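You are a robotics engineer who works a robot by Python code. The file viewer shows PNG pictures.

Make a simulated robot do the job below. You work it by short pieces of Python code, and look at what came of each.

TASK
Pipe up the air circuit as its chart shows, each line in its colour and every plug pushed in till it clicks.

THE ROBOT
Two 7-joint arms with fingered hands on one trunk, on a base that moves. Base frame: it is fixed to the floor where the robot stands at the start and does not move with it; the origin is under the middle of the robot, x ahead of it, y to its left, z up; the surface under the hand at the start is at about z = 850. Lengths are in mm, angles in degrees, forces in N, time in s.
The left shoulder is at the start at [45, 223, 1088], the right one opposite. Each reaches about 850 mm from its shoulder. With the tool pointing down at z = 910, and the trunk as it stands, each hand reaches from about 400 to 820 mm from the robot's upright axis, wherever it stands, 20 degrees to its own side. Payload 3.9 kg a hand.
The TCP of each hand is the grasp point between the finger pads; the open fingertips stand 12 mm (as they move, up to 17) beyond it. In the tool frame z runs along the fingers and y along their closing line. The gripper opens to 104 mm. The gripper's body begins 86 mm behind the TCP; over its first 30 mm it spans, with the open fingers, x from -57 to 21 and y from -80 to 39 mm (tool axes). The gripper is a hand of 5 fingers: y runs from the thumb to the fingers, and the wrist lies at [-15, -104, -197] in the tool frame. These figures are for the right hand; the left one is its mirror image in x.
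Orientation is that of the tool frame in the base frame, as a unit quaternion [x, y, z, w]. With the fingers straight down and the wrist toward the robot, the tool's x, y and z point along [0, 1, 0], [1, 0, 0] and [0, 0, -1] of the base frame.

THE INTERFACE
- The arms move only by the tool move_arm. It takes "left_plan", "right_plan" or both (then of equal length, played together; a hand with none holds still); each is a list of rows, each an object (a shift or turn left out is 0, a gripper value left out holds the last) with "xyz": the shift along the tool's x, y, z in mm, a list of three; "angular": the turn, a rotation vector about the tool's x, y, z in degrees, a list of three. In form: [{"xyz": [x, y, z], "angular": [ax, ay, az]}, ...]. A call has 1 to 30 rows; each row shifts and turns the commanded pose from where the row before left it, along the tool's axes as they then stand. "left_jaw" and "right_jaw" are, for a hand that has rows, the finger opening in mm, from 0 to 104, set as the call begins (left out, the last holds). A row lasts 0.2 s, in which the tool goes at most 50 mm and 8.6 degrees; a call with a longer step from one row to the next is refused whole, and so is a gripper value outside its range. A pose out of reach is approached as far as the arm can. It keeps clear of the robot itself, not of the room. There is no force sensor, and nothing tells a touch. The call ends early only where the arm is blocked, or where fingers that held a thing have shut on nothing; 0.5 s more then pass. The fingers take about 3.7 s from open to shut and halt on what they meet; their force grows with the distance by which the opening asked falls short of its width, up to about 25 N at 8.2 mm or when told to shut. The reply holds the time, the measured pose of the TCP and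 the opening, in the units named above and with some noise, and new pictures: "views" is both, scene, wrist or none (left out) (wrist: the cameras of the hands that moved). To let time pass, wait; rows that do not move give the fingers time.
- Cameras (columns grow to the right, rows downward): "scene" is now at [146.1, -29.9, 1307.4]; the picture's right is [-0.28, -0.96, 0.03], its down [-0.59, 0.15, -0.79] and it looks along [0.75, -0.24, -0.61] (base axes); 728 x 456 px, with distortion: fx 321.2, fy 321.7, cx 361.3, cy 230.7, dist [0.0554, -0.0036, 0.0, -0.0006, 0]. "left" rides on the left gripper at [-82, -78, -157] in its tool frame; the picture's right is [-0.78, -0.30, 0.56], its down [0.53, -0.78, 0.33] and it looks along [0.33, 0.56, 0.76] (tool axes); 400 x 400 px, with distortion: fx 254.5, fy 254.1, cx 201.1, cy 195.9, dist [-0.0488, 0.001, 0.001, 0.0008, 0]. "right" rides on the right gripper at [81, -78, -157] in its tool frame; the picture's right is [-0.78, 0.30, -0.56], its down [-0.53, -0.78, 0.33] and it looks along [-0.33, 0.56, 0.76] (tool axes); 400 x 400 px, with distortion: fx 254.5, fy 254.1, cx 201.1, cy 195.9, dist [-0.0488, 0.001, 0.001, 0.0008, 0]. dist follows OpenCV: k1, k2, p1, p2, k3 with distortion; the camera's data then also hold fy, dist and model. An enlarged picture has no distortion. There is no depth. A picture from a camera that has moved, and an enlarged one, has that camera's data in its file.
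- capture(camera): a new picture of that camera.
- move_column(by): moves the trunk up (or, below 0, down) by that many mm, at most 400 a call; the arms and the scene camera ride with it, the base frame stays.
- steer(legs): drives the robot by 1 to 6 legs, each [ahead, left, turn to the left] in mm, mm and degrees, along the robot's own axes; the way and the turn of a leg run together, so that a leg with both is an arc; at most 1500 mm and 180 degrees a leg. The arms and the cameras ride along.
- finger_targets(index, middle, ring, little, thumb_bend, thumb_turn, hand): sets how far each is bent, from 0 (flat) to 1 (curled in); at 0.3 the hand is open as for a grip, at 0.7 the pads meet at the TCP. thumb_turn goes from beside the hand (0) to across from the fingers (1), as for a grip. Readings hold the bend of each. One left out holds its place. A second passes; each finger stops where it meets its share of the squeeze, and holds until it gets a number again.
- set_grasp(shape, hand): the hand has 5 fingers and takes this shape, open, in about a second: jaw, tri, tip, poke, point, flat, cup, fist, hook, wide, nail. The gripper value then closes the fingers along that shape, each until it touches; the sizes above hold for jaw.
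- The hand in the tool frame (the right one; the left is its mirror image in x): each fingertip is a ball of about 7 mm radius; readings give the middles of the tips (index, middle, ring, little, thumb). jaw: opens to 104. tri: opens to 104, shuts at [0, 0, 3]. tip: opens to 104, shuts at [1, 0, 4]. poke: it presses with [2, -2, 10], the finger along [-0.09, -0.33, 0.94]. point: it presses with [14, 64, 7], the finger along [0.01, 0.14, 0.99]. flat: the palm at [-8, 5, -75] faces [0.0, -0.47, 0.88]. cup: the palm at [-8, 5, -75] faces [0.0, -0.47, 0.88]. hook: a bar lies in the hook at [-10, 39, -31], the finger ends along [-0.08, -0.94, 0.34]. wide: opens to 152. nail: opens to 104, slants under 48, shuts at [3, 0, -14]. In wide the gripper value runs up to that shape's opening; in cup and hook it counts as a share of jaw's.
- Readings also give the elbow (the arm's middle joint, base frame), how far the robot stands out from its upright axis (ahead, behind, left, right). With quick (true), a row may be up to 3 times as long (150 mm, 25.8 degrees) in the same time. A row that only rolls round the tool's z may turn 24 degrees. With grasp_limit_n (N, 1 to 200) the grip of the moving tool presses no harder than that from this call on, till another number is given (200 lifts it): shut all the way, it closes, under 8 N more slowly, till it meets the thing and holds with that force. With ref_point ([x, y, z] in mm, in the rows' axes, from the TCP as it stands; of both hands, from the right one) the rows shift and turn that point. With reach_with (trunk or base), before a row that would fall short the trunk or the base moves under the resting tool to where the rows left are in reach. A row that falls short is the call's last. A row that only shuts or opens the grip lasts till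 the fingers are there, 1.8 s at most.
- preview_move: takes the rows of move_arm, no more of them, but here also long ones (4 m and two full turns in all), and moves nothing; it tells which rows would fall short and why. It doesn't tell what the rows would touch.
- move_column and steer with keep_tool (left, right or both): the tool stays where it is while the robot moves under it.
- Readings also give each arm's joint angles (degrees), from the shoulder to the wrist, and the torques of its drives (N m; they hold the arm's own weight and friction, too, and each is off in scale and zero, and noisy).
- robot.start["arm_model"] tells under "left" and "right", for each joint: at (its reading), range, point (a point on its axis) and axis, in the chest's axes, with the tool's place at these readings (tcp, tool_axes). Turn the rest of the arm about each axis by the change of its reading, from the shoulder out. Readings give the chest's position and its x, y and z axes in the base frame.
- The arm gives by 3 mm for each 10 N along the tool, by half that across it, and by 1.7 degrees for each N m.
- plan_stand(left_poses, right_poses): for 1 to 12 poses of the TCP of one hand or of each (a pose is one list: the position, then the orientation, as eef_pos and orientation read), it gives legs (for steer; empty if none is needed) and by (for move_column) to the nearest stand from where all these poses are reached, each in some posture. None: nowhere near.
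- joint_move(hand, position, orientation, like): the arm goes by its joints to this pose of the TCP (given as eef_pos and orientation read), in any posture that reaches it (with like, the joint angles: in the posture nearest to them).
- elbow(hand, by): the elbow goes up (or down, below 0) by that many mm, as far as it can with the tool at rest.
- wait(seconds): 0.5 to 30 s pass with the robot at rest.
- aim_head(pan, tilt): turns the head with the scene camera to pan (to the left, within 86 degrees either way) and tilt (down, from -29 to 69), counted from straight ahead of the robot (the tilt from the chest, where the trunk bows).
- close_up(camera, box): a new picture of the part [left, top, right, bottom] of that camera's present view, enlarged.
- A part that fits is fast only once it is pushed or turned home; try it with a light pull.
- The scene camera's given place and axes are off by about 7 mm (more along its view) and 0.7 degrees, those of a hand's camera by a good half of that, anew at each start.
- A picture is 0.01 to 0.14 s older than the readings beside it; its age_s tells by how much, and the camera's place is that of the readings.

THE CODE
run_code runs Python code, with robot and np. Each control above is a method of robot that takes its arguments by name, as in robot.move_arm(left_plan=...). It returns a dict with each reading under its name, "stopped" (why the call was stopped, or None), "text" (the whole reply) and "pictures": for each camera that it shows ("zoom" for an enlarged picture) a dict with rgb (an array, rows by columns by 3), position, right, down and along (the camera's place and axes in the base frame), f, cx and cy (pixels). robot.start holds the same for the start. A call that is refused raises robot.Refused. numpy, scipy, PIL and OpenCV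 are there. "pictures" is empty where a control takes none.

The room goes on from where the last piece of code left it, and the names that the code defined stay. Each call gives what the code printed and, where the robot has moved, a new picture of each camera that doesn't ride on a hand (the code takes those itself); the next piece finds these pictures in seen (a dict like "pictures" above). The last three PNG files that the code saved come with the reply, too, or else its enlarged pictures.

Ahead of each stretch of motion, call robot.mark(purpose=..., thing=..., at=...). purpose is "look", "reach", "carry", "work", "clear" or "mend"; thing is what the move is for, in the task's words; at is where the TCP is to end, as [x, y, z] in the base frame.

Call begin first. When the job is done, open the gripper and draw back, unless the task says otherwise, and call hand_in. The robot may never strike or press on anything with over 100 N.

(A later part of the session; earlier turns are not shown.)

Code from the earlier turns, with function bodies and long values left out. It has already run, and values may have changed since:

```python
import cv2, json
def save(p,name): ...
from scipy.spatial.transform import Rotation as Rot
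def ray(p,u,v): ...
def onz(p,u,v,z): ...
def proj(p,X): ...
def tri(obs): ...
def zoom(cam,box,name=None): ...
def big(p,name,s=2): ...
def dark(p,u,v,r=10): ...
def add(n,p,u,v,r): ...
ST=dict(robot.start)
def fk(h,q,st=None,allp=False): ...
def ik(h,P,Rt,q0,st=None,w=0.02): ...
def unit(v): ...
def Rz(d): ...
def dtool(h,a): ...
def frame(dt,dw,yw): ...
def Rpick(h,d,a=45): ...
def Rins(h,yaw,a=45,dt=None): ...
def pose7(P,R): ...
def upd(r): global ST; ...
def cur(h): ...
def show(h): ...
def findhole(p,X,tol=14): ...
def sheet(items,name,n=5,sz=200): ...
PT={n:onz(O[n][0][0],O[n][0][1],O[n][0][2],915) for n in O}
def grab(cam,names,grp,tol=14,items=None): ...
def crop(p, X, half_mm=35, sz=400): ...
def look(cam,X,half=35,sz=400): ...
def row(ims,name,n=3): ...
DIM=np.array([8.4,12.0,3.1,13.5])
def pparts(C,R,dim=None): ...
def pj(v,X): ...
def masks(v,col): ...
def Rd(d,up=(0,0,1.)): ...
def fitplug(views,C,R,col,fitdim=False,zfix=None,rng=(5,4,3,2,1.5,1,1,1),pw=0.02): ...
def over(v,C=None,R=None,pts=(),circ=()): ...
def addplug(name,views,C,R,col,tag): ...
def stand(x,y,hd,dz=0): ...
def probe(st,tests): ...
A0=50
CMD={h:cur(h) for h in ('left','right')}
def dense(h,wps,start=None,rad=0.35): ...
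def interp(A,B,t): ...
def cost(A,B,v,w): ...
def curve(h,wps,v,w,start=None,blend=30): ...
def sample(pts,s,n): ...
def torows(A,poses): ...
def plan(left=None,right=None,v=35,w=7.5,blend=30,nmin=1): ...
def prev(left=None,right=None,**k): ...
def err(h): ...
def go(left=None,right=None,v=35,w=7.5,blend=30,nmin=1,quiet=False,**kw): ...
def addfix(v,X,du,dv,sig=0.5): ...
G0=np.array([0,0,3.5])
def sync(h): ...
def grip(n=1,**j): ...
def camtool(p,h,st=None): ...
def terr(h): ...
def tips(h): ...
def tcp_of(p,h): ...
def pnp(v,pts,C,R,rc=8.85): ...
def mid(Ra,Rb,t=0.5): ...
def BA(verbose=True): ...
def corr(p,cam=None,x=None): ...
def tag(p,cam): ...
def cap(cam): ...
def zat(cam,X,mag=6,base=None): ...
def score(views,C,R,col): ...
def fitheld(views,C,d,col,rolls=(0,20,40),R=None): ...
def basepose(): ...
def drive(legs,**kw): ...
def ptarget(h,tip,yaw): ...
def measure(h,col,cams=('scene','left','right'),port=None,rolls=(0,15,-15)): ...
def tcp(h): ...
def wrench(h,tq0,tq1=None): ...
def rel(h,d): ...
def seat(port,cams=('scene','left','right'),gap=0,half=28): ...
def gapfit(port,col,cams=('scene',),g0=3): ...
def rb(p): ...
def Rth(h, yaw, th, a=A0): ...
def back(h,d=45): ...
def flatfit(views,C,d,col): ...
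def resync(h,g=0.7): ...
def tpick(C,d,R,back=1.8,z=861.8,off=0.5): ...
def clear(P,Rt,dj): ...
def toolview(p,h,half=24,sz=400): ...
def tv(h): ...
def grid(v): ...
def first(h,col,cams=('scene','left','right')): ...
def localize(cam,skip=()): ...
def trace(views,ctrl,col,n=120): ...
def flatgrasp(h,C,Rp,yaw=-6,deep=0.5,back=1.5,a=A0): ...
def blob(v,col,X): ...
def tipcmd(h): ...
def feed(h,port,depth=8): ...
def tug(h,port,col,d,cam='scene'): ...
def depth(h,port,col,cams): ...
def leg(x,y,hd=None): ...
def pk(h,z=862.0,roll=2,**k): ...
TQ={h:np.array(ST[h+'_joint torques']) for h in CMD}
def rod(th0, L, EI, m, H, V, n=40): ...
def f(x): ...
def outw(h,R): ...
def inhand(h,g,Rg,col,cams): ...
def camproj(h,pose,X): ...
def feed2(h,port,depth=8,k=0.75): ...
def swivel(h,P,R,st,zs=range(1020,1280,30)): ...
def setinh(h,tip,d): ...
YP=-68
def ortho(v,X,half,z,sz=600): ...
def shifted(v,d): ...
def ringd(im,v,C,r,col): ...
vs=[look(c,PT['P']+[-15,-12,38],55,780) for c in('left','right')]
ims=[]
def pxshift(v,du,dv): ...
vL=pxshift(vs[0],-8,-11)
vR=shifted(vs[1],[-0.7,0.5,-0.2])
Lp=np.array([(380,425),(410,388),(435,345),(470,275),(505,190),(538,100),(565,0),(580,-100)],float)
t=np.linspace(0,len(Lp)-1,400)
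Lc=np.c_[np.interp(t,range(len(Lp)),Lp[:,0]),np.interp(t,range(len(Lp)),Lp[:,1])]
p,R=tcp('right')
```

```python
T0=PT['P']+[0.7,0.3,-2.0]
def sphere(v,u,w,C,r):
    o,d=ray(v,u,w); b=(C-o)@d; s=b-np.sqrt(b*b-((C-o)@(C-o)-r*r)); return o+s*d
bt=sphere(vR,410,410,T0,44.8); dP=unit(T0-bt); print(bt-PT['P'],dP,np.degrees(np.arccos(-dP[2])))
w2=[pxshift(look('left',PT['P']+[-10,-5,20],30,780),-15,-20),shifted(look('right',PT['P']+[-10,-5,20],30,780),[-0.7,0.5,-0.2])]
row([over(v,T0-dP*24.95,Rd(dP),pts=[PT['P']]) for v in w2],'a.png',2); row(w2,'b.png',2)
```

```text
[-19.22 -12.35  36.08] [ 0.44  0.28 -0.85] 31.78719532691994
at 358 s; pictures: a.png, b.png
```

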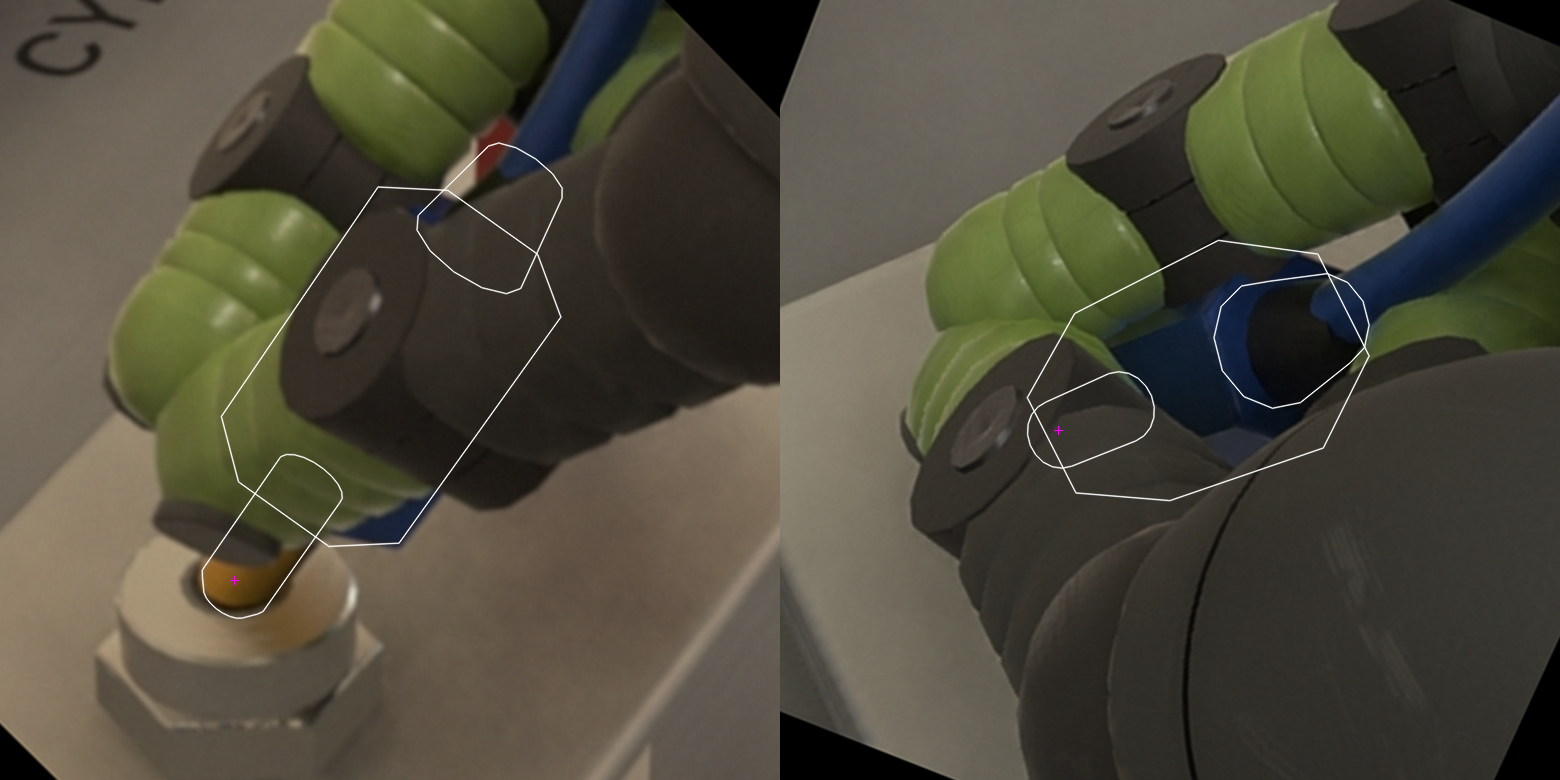

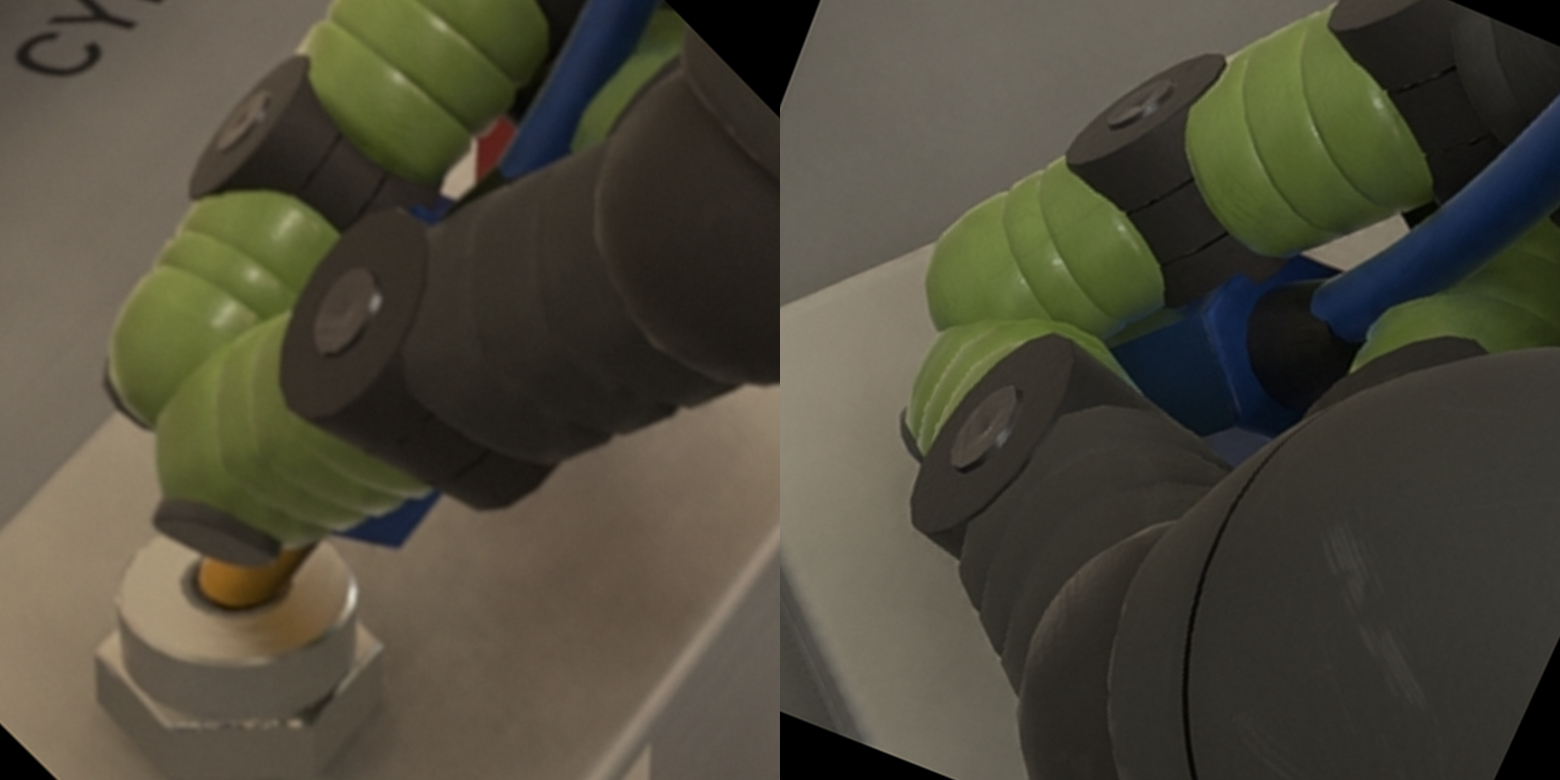

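```python
dP=unit([0.45,0.32,-0.835]); ax=unit(np.cross(dP,[0,0,-1.])); p0_,R0r=CMD['right']; PIV=PT['P']-[1.0,1.2,0.4]
def swing(a,dz=0):
    Q=Rot.from_rotvec(ax*np.radians(a)).as_matrix(); return (PIV+Q@(p0_-PIV)-[0,0,dz],Q@R0r)
r=prev(right=[swing(a,a/15) for a in(8,16,24,34)]+[swing(34,8)],w=3); assert 'every row' in r['text']
robot.mark(purpose='mend',thing='blue plug tipped over in the mouth of P',at=swing(34,7)[0].tolist())
go(right=[swing(a,a/15) for a in(8,16,25)],v=4,w=2.5,blend=1)
vs=[look(c,PT['P']+[0,0,20],34,600) for c in('left','right','scene')]; row([over(v,pts=[PT['P'],PT['P']+[0,0,36]]) for v in vs],'a.png',3); print(terr('right'))
```

```text
13 every row is in reach
right fingertips at the last pose, as now bent (base frame): [[674.0, -54.0, 917.0], [645.0, -55.0, 971.0], [628.0, -60.0, 972.0], [615.0, -64.0, 974.0], [665.0, -51.0, 916.0]]
right at [668.4, -52.6, 926.4] err [ 0.93  2.44  0.83  0.21 -0.23  0.43] w 5.6 q [80.0, -13.0, -100.5, 46.3, -139.0, 84.0, -42.7]
[ 2.04  2.69  2.01  0.15 -0.19  0.47]
at 360 s; pictures: scene, a.png
```

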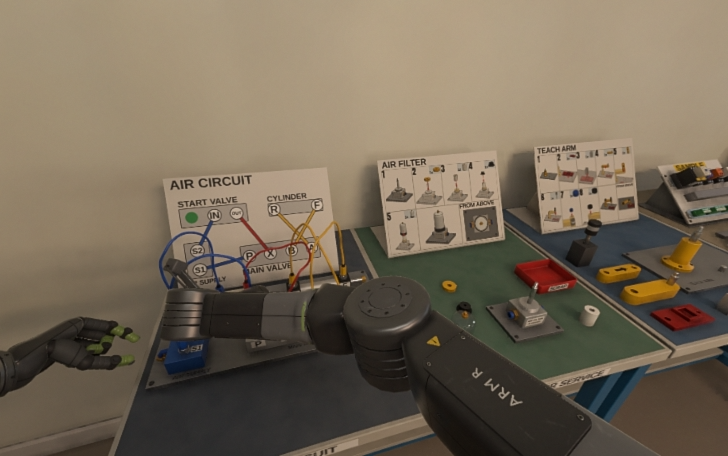

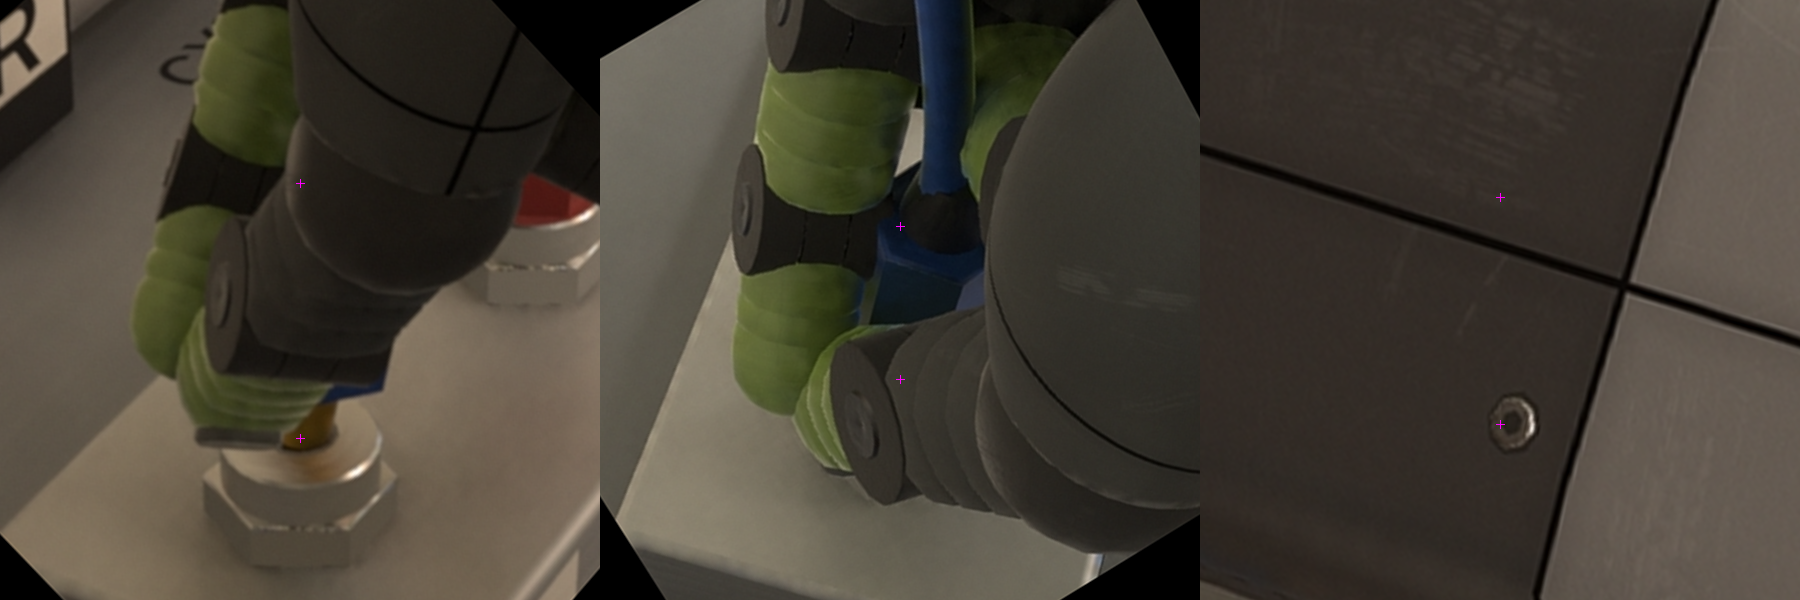

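```python
go(right=[swing(33,3),swing(33,8)],v=2,w=2,blend=1)
vs=[look(c,PT['P']+[0,0,20],34,600) for c in('left','right')]; row([over(v,pts=[PT['P'],PT['P']+[0,0,31]]) for v in vs],'a.png',3); print(terr('right'),wrench('right',TQ['right']))
row([cv2.resize(cap(c)['rgb'],(700,700),interpolation=cv2.INTER_CUBIC) for c in('left','right')],'b.png',2)
```

```text
right at [670.4, -50.5, 918.6] err [ 0.76  3.01  0.88 -0.13 -0.29  0.19] w 5.5 q [78.8, -22.2, -100.7, 27.5, -135.6, 82.7, -55.5]
[ 1.94  2.57  2.17 -0.07 -0.24  0.22] [ -1.91  -4.59 -12.44]
at 362 s; pictures: scene, a.png, b.png
```

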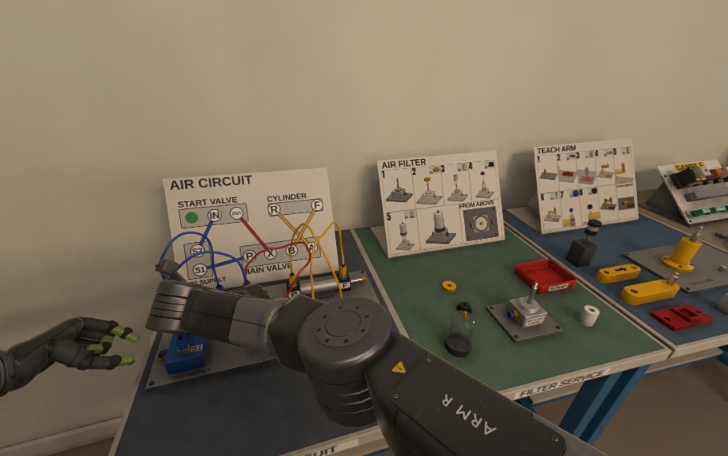

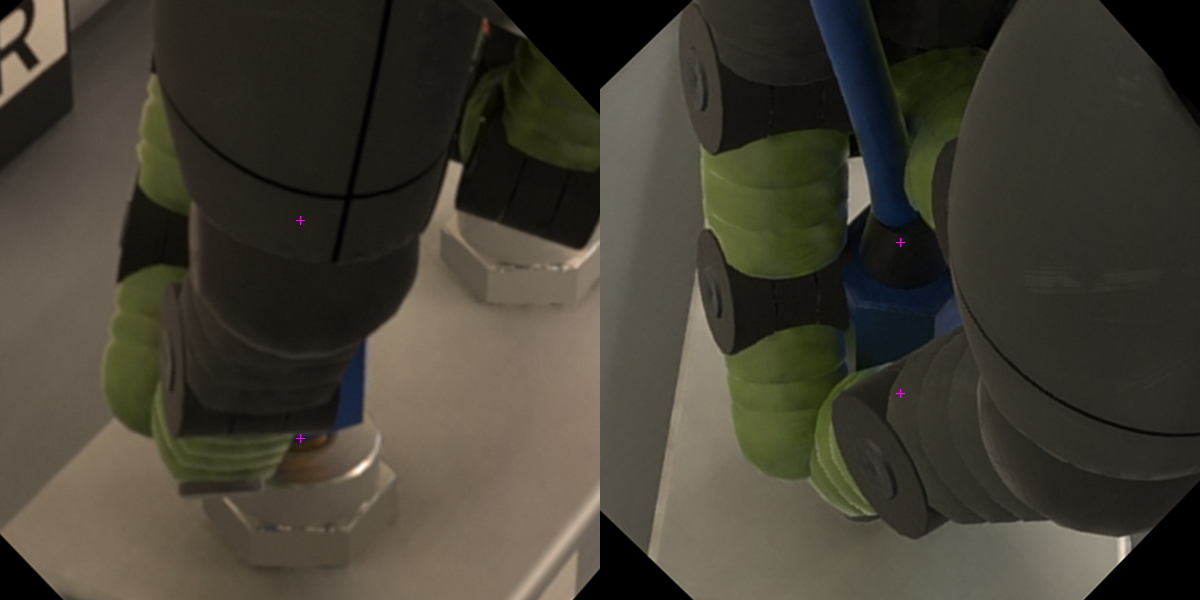

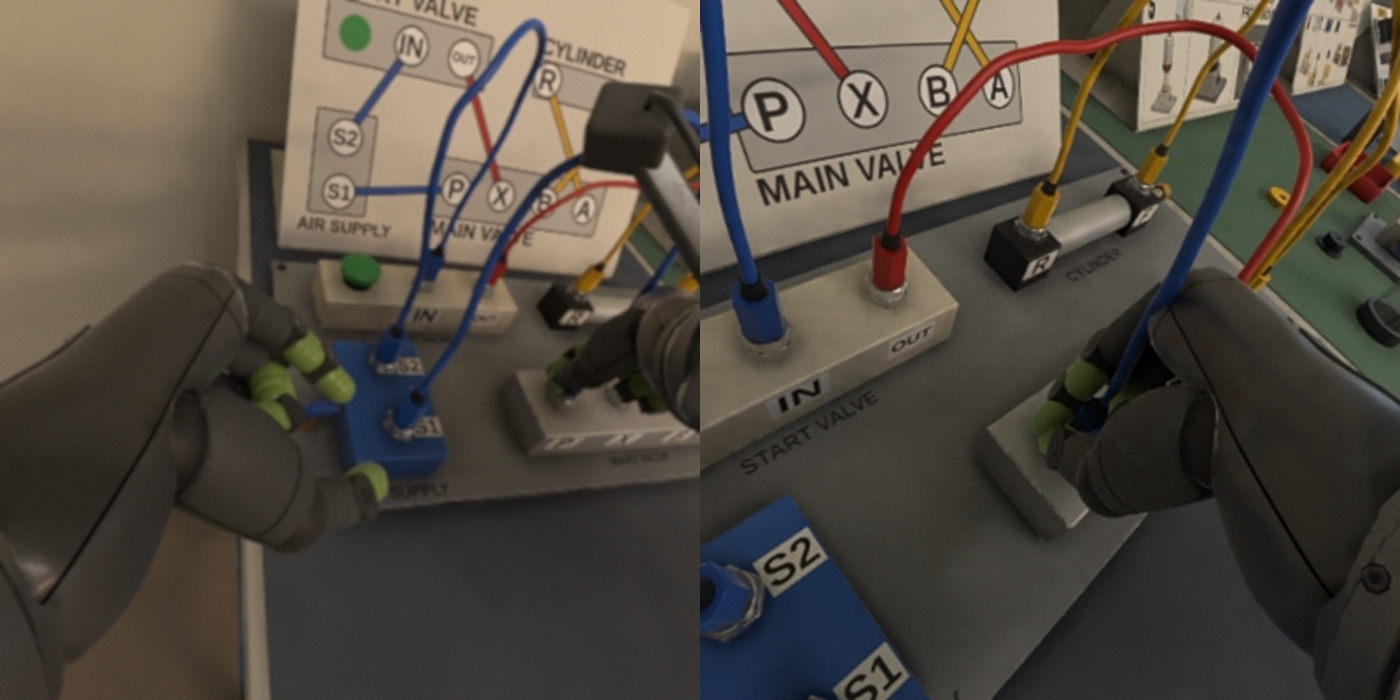

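```python
a_,b_=onz(vs[1],257,303,937),onz(vs[1],335,313,937); e=b_-a_; az=np.degrees(np.arctan2(e[1],e[0]))+90; print(a_,b_,np.linalg.norm(e),'flat normal azimuth',[(az+60*k+180)%360-180 for k in range(6)])
g=PT['P']+[0,0,DIM[1]+6.0]; Rg=np.c_[Rz(az-30)@[1,0,0],Rz(az-30)@[0,-1,0],[0,0,-1.]]
P,R=flatgrasp('right',g,Rg,-70,deep=-0.2,back=2.0); print(P,np.degrees(Rot.from_matrix(R@Rins('right',YP,A0).T).as_rotvec()))
```

```text
[666.71 -54.42 937.  ] [658.44 -52.88 937.  ] 8.415058312044508 flat normal azimuth [np.float64(-100.55338421533997), np.float64(-40.553384215339975), np.float64(19.446615784660025), np.float64(79.44661578466003), np.float64(139.44661578466003), np.float64(-160.55338421533997)]
closing line [ 0.76 -0.65  0.  ] azimuth -40.55338421533996
[660.43 -63.54 930.  ] [ 0.   -0.   27.45]
at 362 s; pictures: none, as the robot has not moved
```

```python
def gpose(y,g=g):
    R=Rins('right',y,A0); return g+[0,0,2.0]-R@(G0+[0,-0.5,0])-0.2*outw('right',R),R
for y in(-80,-86,-92):
    print(y,swivel('right',gpose(y)[0]-[0,0,10],gpose(y)[1],None,range(1070,1240,20)))
    prev(right=[gpose(y),(gpose(y)[0]-[0,0,20],gpose(y)[1])],w=4)
```

```text
-80 [(1070, -16, 5), (1090, -8, 5), (1110, 0, 5), (1130, 7, 5), (1150, 14, 2), (1170, 12, 2), (1190, 9, 2), (1210, 6, 2), (1230, 2, 2)]
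11 every row is in reach
right fingertips at the last pose, as now bent (base frame): [[662.0, -63.0, 911.0], [608.0, -68.0, 942.0], [593.0, -69.0, 932.0], [582.0, -70.0, 926.0], [656.0, -59.0, 906.0]]
-86 [(1070, -18, 5), (1090, -8, 5), (1110, 0, 5), (1130, 9, 5), (1150, 9, 2), (1170, 7, 2), (1190, 4, 2), (1210, 0, 2), (1230, -6, 3)]
11 every row is in reach
right fingertips at the last pose, as now bent (base frame): [[662.0, -63.0, 911.0], [608.0, -62.0, 942.0], [593.0, -61.0, 932.0], [581.0, -61.0, 926.0], [656.0, -58.0, 906.0]]
-92 [(1070, -25, 5), (1090, -11, 5), (1110, 0, 5), (1130, 5, 2), (1150, 4, 2), (1170, 1, 2), (1190, -1, 2), (1210, -7, 3)]
12 every row is in reach
right fingertips at the last pose, as now bent (base frame): [[662.0, -63.0, 911.0], [608.0, -57.0, 942.0], [593.0, -54.0, 932.0], [582.0, -53.0, 926.0], [657.0, -57.0, 906.0]]
at 362 s; pictures: scene
```

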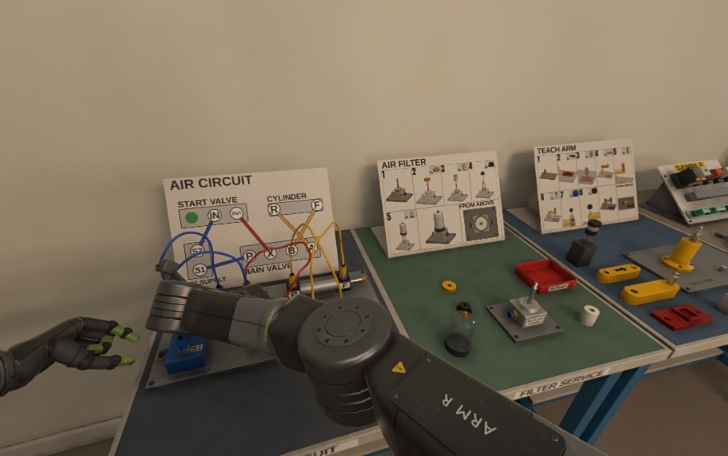

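```python
YP=-86; robot.mark(purpose='mend',thing='blue plug standing in P, take it anew',at=gpose(YP)[0].tolist())
grip(right=31)
go(right=[gpose(YP)],v=8,w=5)
vs=[look(c,PT['P']+[0,0,18],30,600) for c in('left','right','scene')]; row([over(v,pts=[PT['P'],PT['P']+[0,0,30]],circ=[(t,7) for t in tips('right')]) for v in vs],'a.png',3); print(terr('right')); row([grid(tv('right'))],'b.png')
```

```text
right w 30.2 tips [[0.4, 22.3, 4.1], [0.4, -25.0, 3.2]] err [-0.84  0.91 -1.42 -0.27 -0.08  0.03]
right at [658.1, -61.7, 927.7] err [-0.98  0.02 -2.3  -0.14 -0.11  0.11] w 30.0 q [76.1, -12.3, -105.2, 54.1, -151.6, 91.8, -4.6]
[ 0.93 -1.1  -0.43 -0.3  -0.1  -0.08]
at 366 s; pictures: scene, a.png, b.png
```

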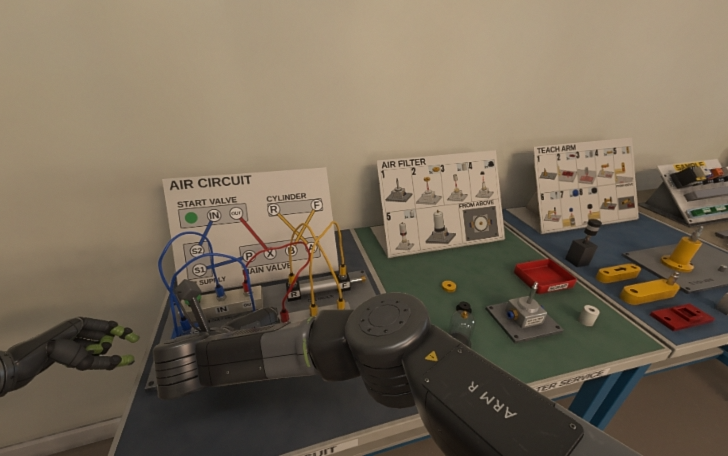

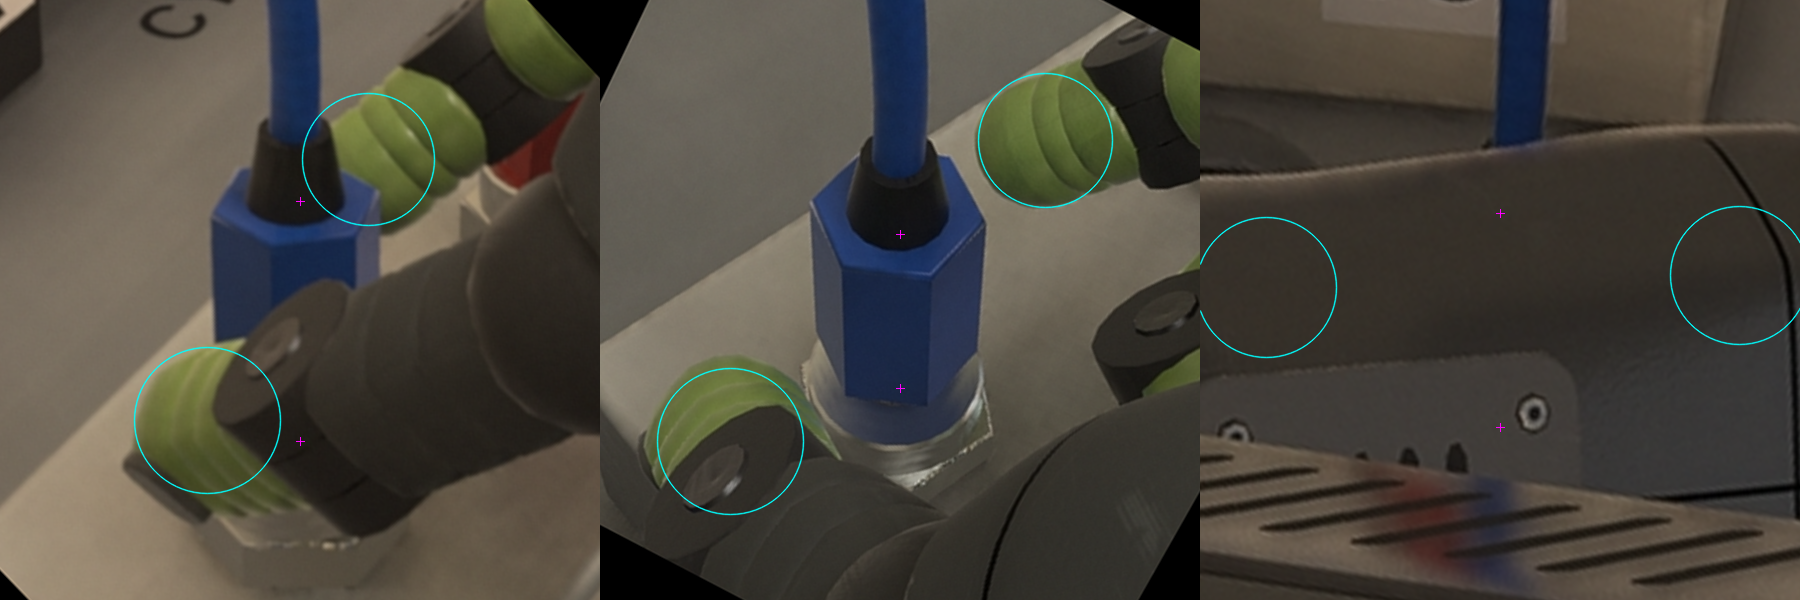

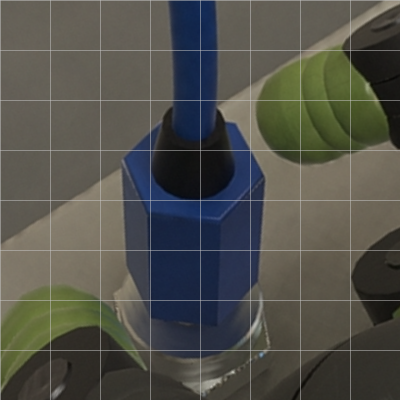

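```python
TQ['right']=np.array(ST['right_joint torques'])
go(right=rel('right',[0.3,0,1.0]),right_jaw=0); upd(robot.wait(seconds=1.0))
print(ST['right_gripper_width'],ST['right_fingertips'][0],ST['right_fingertips'][4],wrench('right',TQ['right']))
row(seat('P',('left','right'),gap=7)+[grid(tv('right'))],'a.png',4)
```

```text
right at [658.7, -62.5, 929.6] err [-0.68 -0.78 -1.4  -0.14 -0.11  0.11] w 13.1 q [76.3, -12.4, -105.2, 54.0, -151.5, 91.8, -4.8]
8.2 [0.3, 10.6, 4.4] [-1.1, -13.6, 2.7] [-0.03 -0.88 -0.15]
at 367 s; pictures: scene, a.png
```

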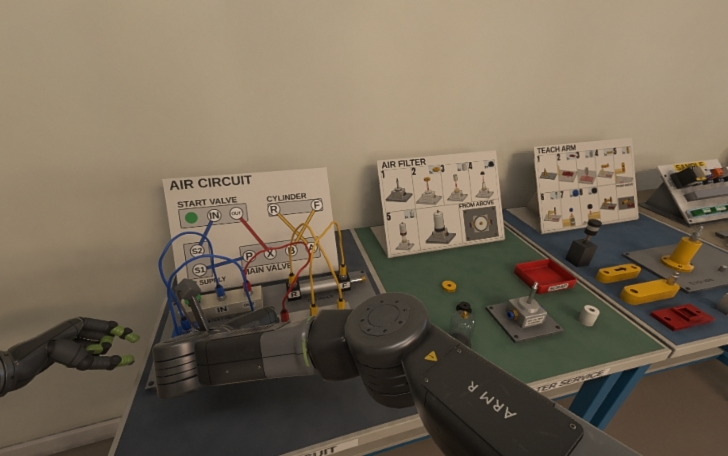

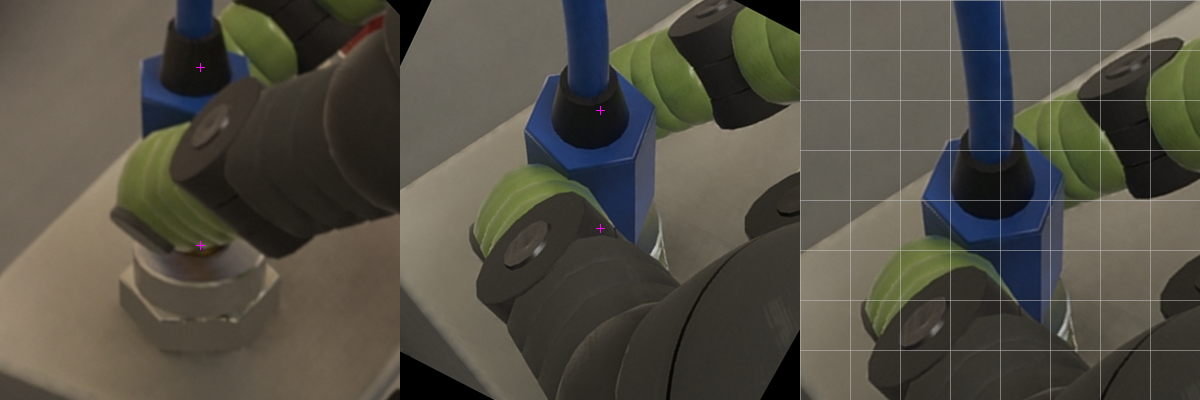

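```python
robot.mark(purpose='work',thing='push the plug into P',at=(CMD['right'][0]+[0,0,-9]).tolist())
go(right=rel('right',[-1.0,-0.6,-18.5]),v=3)
print(wrench('right',TQ['right']),terr('right')); gapfit('P','blue',('left','right')); row(seat('P',('left','right'))+[grid(tv('right'))],'a.png',4)
```

```text
right at [655.9, -61.3, 921.2] err [-2.48  1.02  8.7  -0.28 -0.73 -0.09] w 8.4 q [75.0, -12.8, -106.1, 52.6, -152.5, 90.8, -3.8]
[ -0.7   -1.15 -22.23] [-0.59 -1.7   8.76 -0.48 -0.76 -0.14]
P score,gap,roll,dx [array([ 0.43,  0.25, 52.  ,  0.8 ]), array([ 0.57,  1.25, 52.  ,  1.2 ])]
at 369 s; pictures: scene, a.png
```

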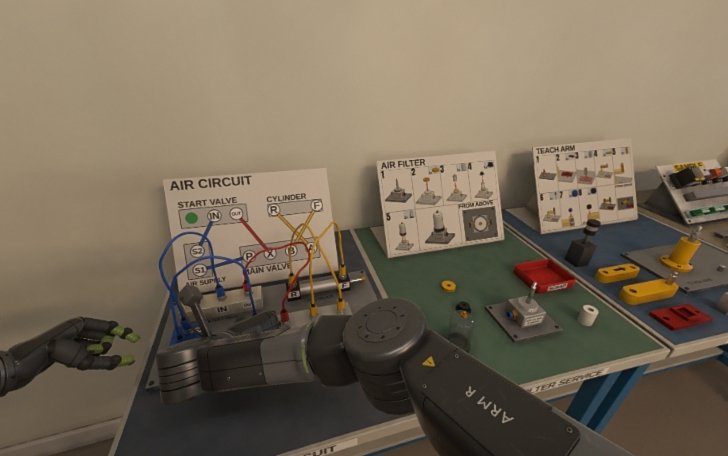

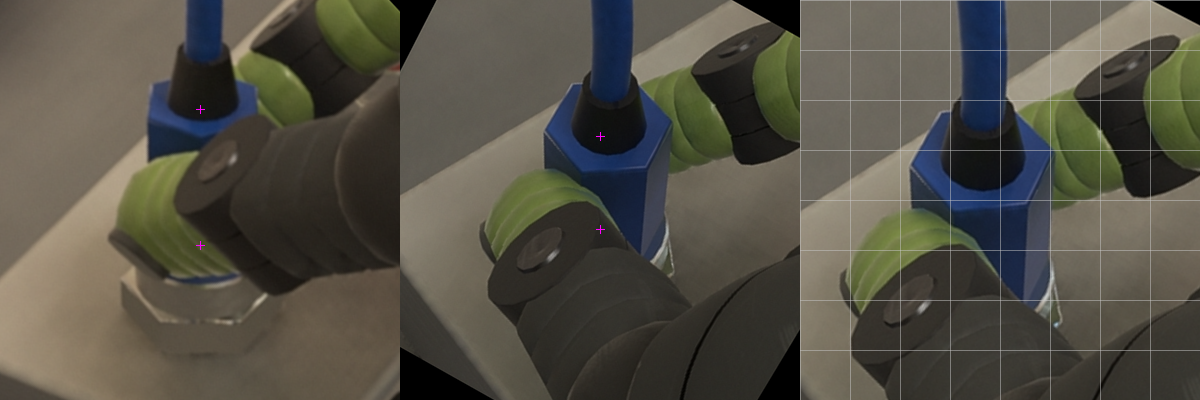

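```python
vs=[look(c,PT['P']+[0,0,10],22,700) for c in('left','right')]
ims=[]
for v in vs:
    im=v['rgb'].copy(); ringd(im,v,PT['P'],9.2,(255,0,255)); ringd(im,v,PT['P']+[0,0,23.2],8.5,(0,255,255)); ims.append(im)
row(ims,'a.png',2)
```

```text
at 369 s; pictures: a.png
```

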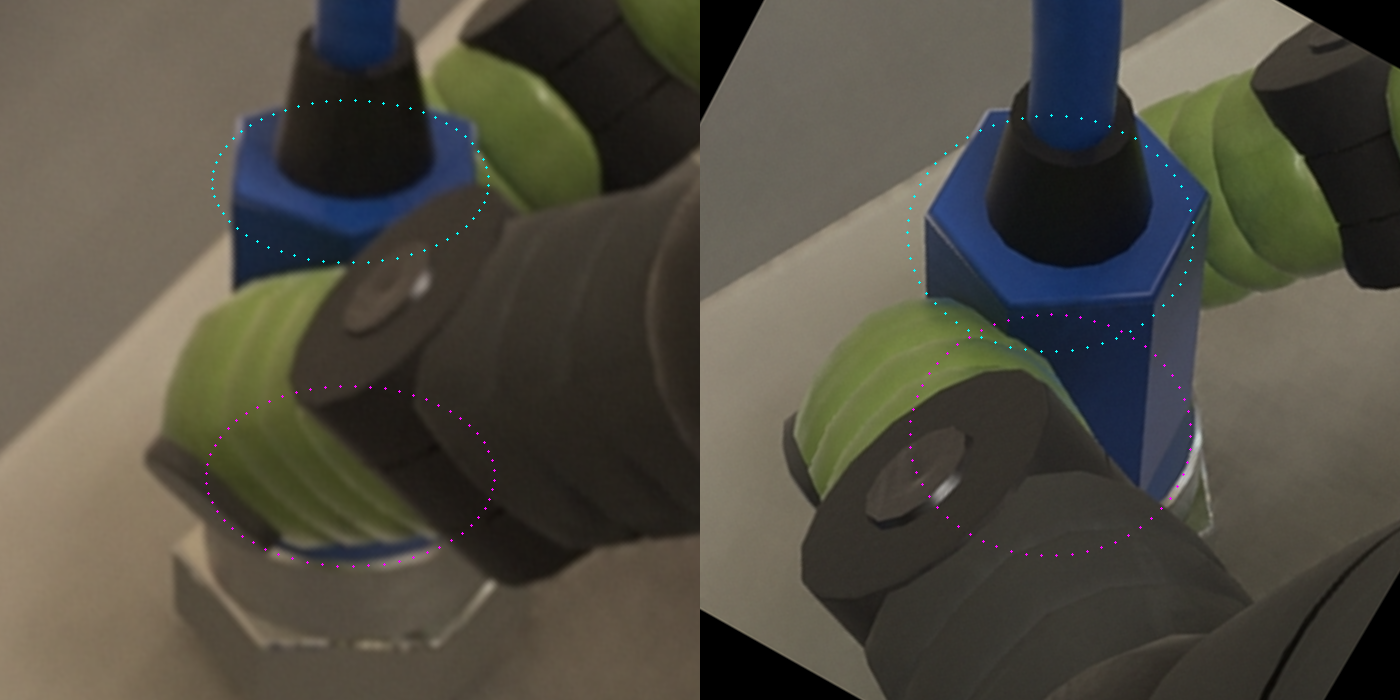

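```python
robot.mark(purpose='work',thing='light pull on the plug in P',at=(CMD['right'][0]+[0.8,1,16.5]).tolist())
go(right=rel('right',[0.8,1.0,16.5]),v=6); print(wrench('right',TQ['right']),terr('right'))
gapfit('P','blue',('left','right'))
vs=[look(c,PT['P']+[0,0,10],22,700) for c in('left','right')]
ims=[]
for v in vs:
    im=v['rgb'].copy(); ringd(im,v,PT['P'],9.2,(255,0,255)); ringd(im,v,PT['P']+[0,0,23.2],8.5,(0,255,255)); ims.append(im)
row(ims,'a.png',2); row([grid(tv('right'))],'b.png')
```

```text
right at [660.6, -60.5, 927.0] err [ 1.42  0.82 -2.   -0.15  0.3   0.11] w 7.2 q [76.2, -12.4, -105.4, 54.0, -151.2, 91.6, -4.6]
[ 1.88 -0.51 13.91] [ 0.91 -0.14 -0.04 -0.14  0.23  0.09]
P score,gap,roll,dx [array([ 0.32,  0.75, 52.  , -1.6 ]), array([ 0.53,  4.25,  4.  , -1.2 ])]
at 371 s; pictures: scene, a.png, b.png
```

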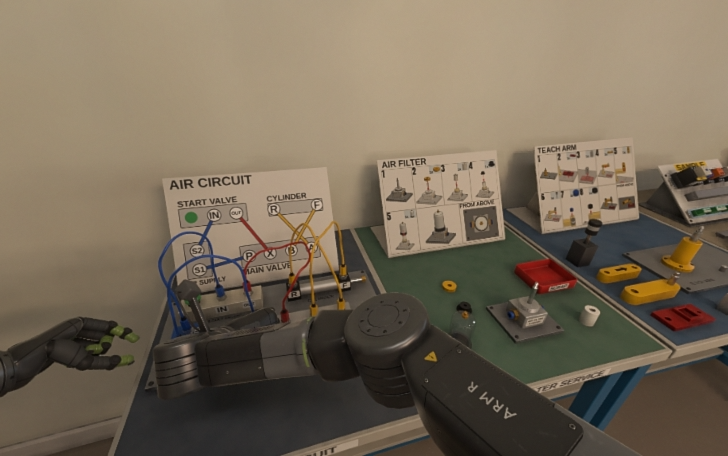

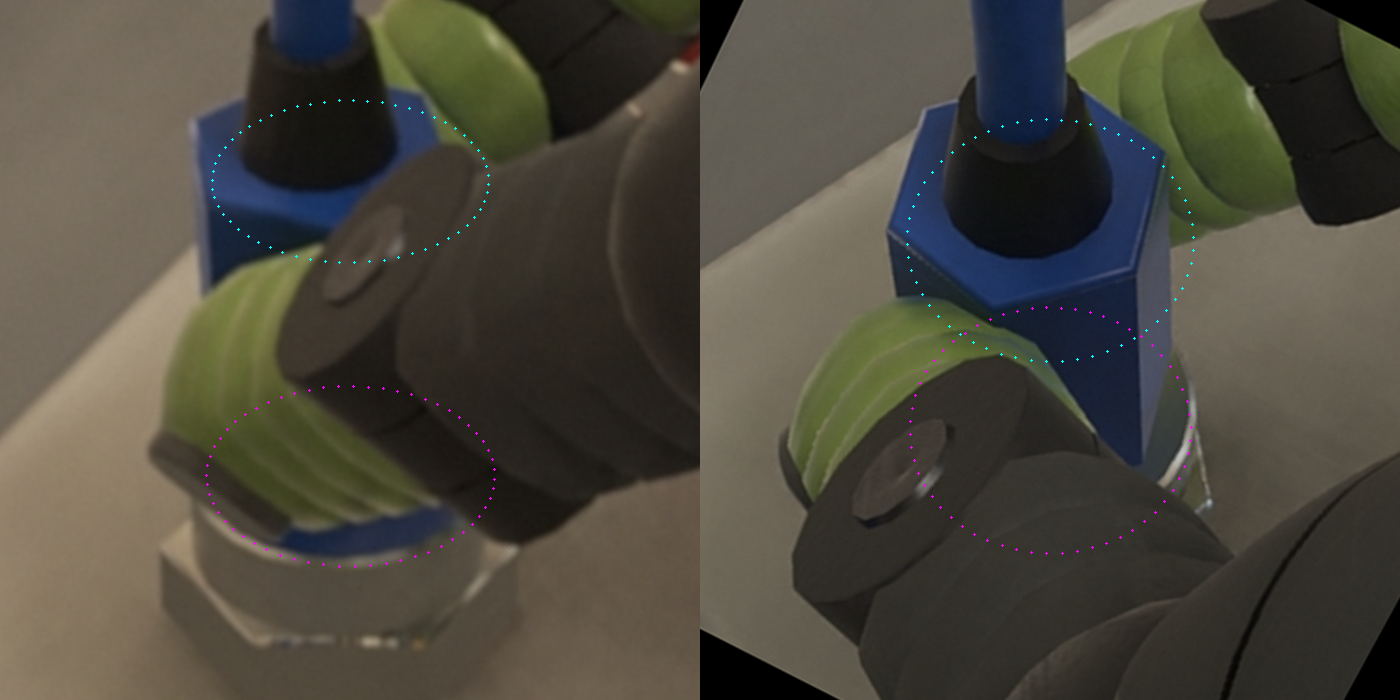

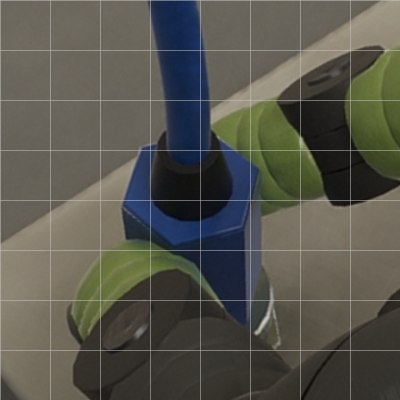

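```python
def chk(port,cams=('left','right')):
    ims=[]
    for c in cams:
        v=look(c,PT[port]+[0,0,10],22,600); im=v['rgb'].copy(); ringd(im,v,PT[port],9.2,(255,0,255)); ringd(im,v,PT[port]+[0,0,23.2],8.5,(0,255,255)); ims.append(im)
    return ims
robot.mark(purpose='work',thing='push the plug into P until it clicks',at=(CMD['right'][0]+[0,0,-9]).tolist())
go(right=rel('right',[-0.9,-0.4,-21.0]),v=4)
print(wrench('right',TQ['right']),terr('right')); gapfit('P','blue',('left','right'))
row(chk('P')+[cv2.resize(grid(tv('right')),(600,600))],'a.png',3)
```

```text
time: 372.8
left_eef_pos: [620.5, 139.5, 975.9]
left_orientation: [0.628, 0.652, -0.294, 0.305]
left_gripper_width: 31.8
left_shape: tip
left_bend: [0.57, 0.93, 0.95, 0.96, 0.56, 1.0]
left_fingertips: [[-0.1, 23.4, 3.9], [7.3, -3.4, -47.5], [24.7, -7.0, -56.6], [37.9, -8.1, -62.5], [-0.4, -24.0, 1.9]]
left_joint angles: [60.9, 63.7, -73.4, 91.1, 100.2, -22.9, 36.3]
left_joint torques: [14.74, 3.53, 7.06, 1.21, -0.06, 1.02, -0.12]
left_elbow: [251.6, 438.8, 1150.5]
right_eef_pos: [657.4, -62.9, 921.8]
right_orientation: [0.902, 0.032, 0.431, -0.011]
right_gripper_width: 7.7
right_shape: tip
right_bend: [0.66, 1.0, 1.0, 1.0, 0.64, 1.0]
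right_fingertips: [[0.3, 10.7, 4.7], [-9.2, -2.2, -59.0], [-24.2, -4.0, -65.2], [-37.4, -5.2, -71.2], [2.3, -12.2, 2.1]]
right_joint angles: [75.0, -13.0, -106.4, 52.4, -152.5, 90.7, -3.5]
right_joint torques: [9.43, -0.32, 1.75, 0.13, 3.09, -0.65, -0.74]
right_elbow: [340.1, -215.4, 1134.3]
right joints allow a turn about the tool's z of: [220.0, -60.0]
trunk travel left (down, up): [-338.0, 53.0]
robot x, y, heading: [40.1, -49.1, -6.4]
stands out: [635.0, 344.0, 580.0, 286.0]
chest position: [11.9, -42.2, 1223.4]
chest axes: [[0.994, -0.1092, -0.0103], [0.1092, 0.994, -0.0022], [0.0105, 0.001, 0.9999]]
head pan, tilt: [-16.6, 31.1]
{'right': array([-0.88, -1.18, 13.8 , -0.37, -1.09, -0.14])}
Traceback (most recent call last):
  File "code174", line 7, in <module>
    go(right=rel('right',[-0.9,-0.4,-21.0]),v=4)
    ~~^^^^^^^^^^^^^^^^^^^^^^^^^^^^^^^^^^^^^^^^^^
  File "code16", line 48, in go
    raise RuntimeError('move fell short')
RuntimeError: move fell short
at 373 s; pictures: scene
```

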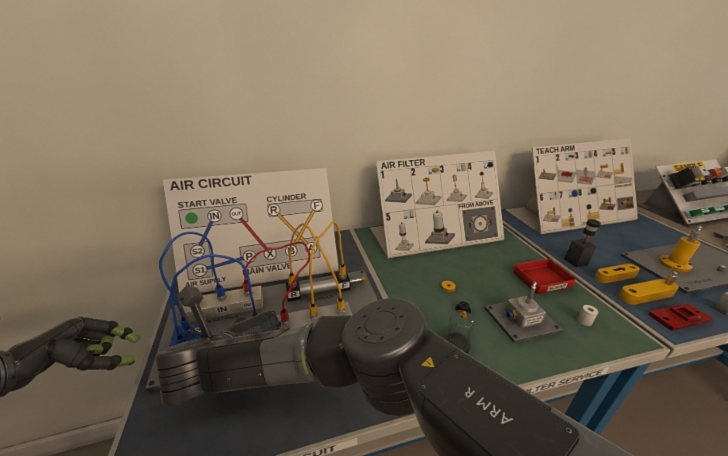

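```python
CMD['right']=(gpose(YP)[0]+np.array([0.3,0,1])+[-1,-0.6,-18.5]+[0.8,1,16.5]+[-0.9,-0.4,-21],gpose(YP)[1]); print(CMD['right'][0],err('right'))
print(wrench('right',TQ['right']),terr('right')); gapfit('P','blue',('left','right'))
row(chk('P')+[cv2.resize(grid(tv('right')),(600,600))]+chk('S1',('left','right'))+chk('S2',('left',)),'a.png',3)
```

```text
[658.28 -61.72 908.  ] [-0.88 -1.18 13.8  -0.37 -1.09 -0.14]
[ -1.67  -1.21 -22.52] [ 0.8  -0.36 14.48 -0.35 -1.13 -0.11]
P score,gap,roll,dx [array([ 0.43, -0.5 , 52.  ,  0.4 ]), array([ 0.48,  3.  , 52.  , -1.6 ])]
Traceback (most recent call last):
  File "code175", line 3, in <module>
    row(chk('P')+[cv2.resize(grid(tv('right')),(600,600))]+chk('S1',('left','right'))+chk('S2',('left',)),'a.png',3)
                                                           ~~~^^^^^^^^^^^^^^^^^^^^^^^
  File "code174", line 4, in chk
    v=look(c,PT[port]+[0,0,10],22,600); im=v['rgb'].copy(); ringd(im,v,PT[port],9.2,(255,0,255)); ringd(im,v,PT[port]+[0,0,23.2],8.5,(0,255,255)); ims.append(im)
                                           ~^^^^^^^
TypeError: 'NoneType' object is not subscriptable
at 373 s; pictures: 2726_zoom.png, 2728_zoom.png, 2730_zoom.png
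```

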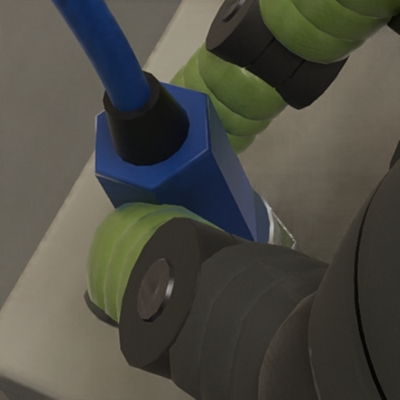

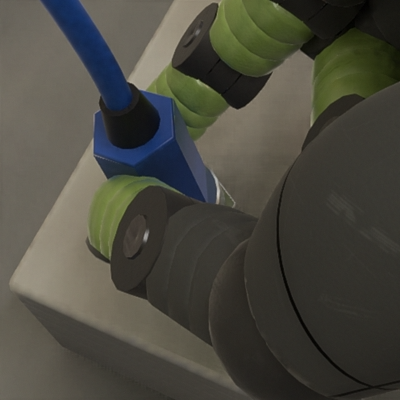

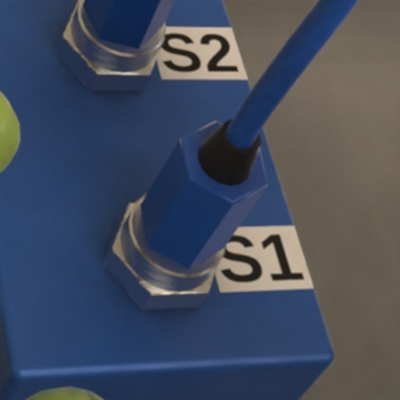

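```python
row(chk('P')+[cv2.resize(grid(tv('right')),(600,600))]+chk('S1',('left',))+chk('S2',('left',))+chk('OUT',('left',)),'a.png',3)
```

```text
at 373 s; pictures: a.png
```

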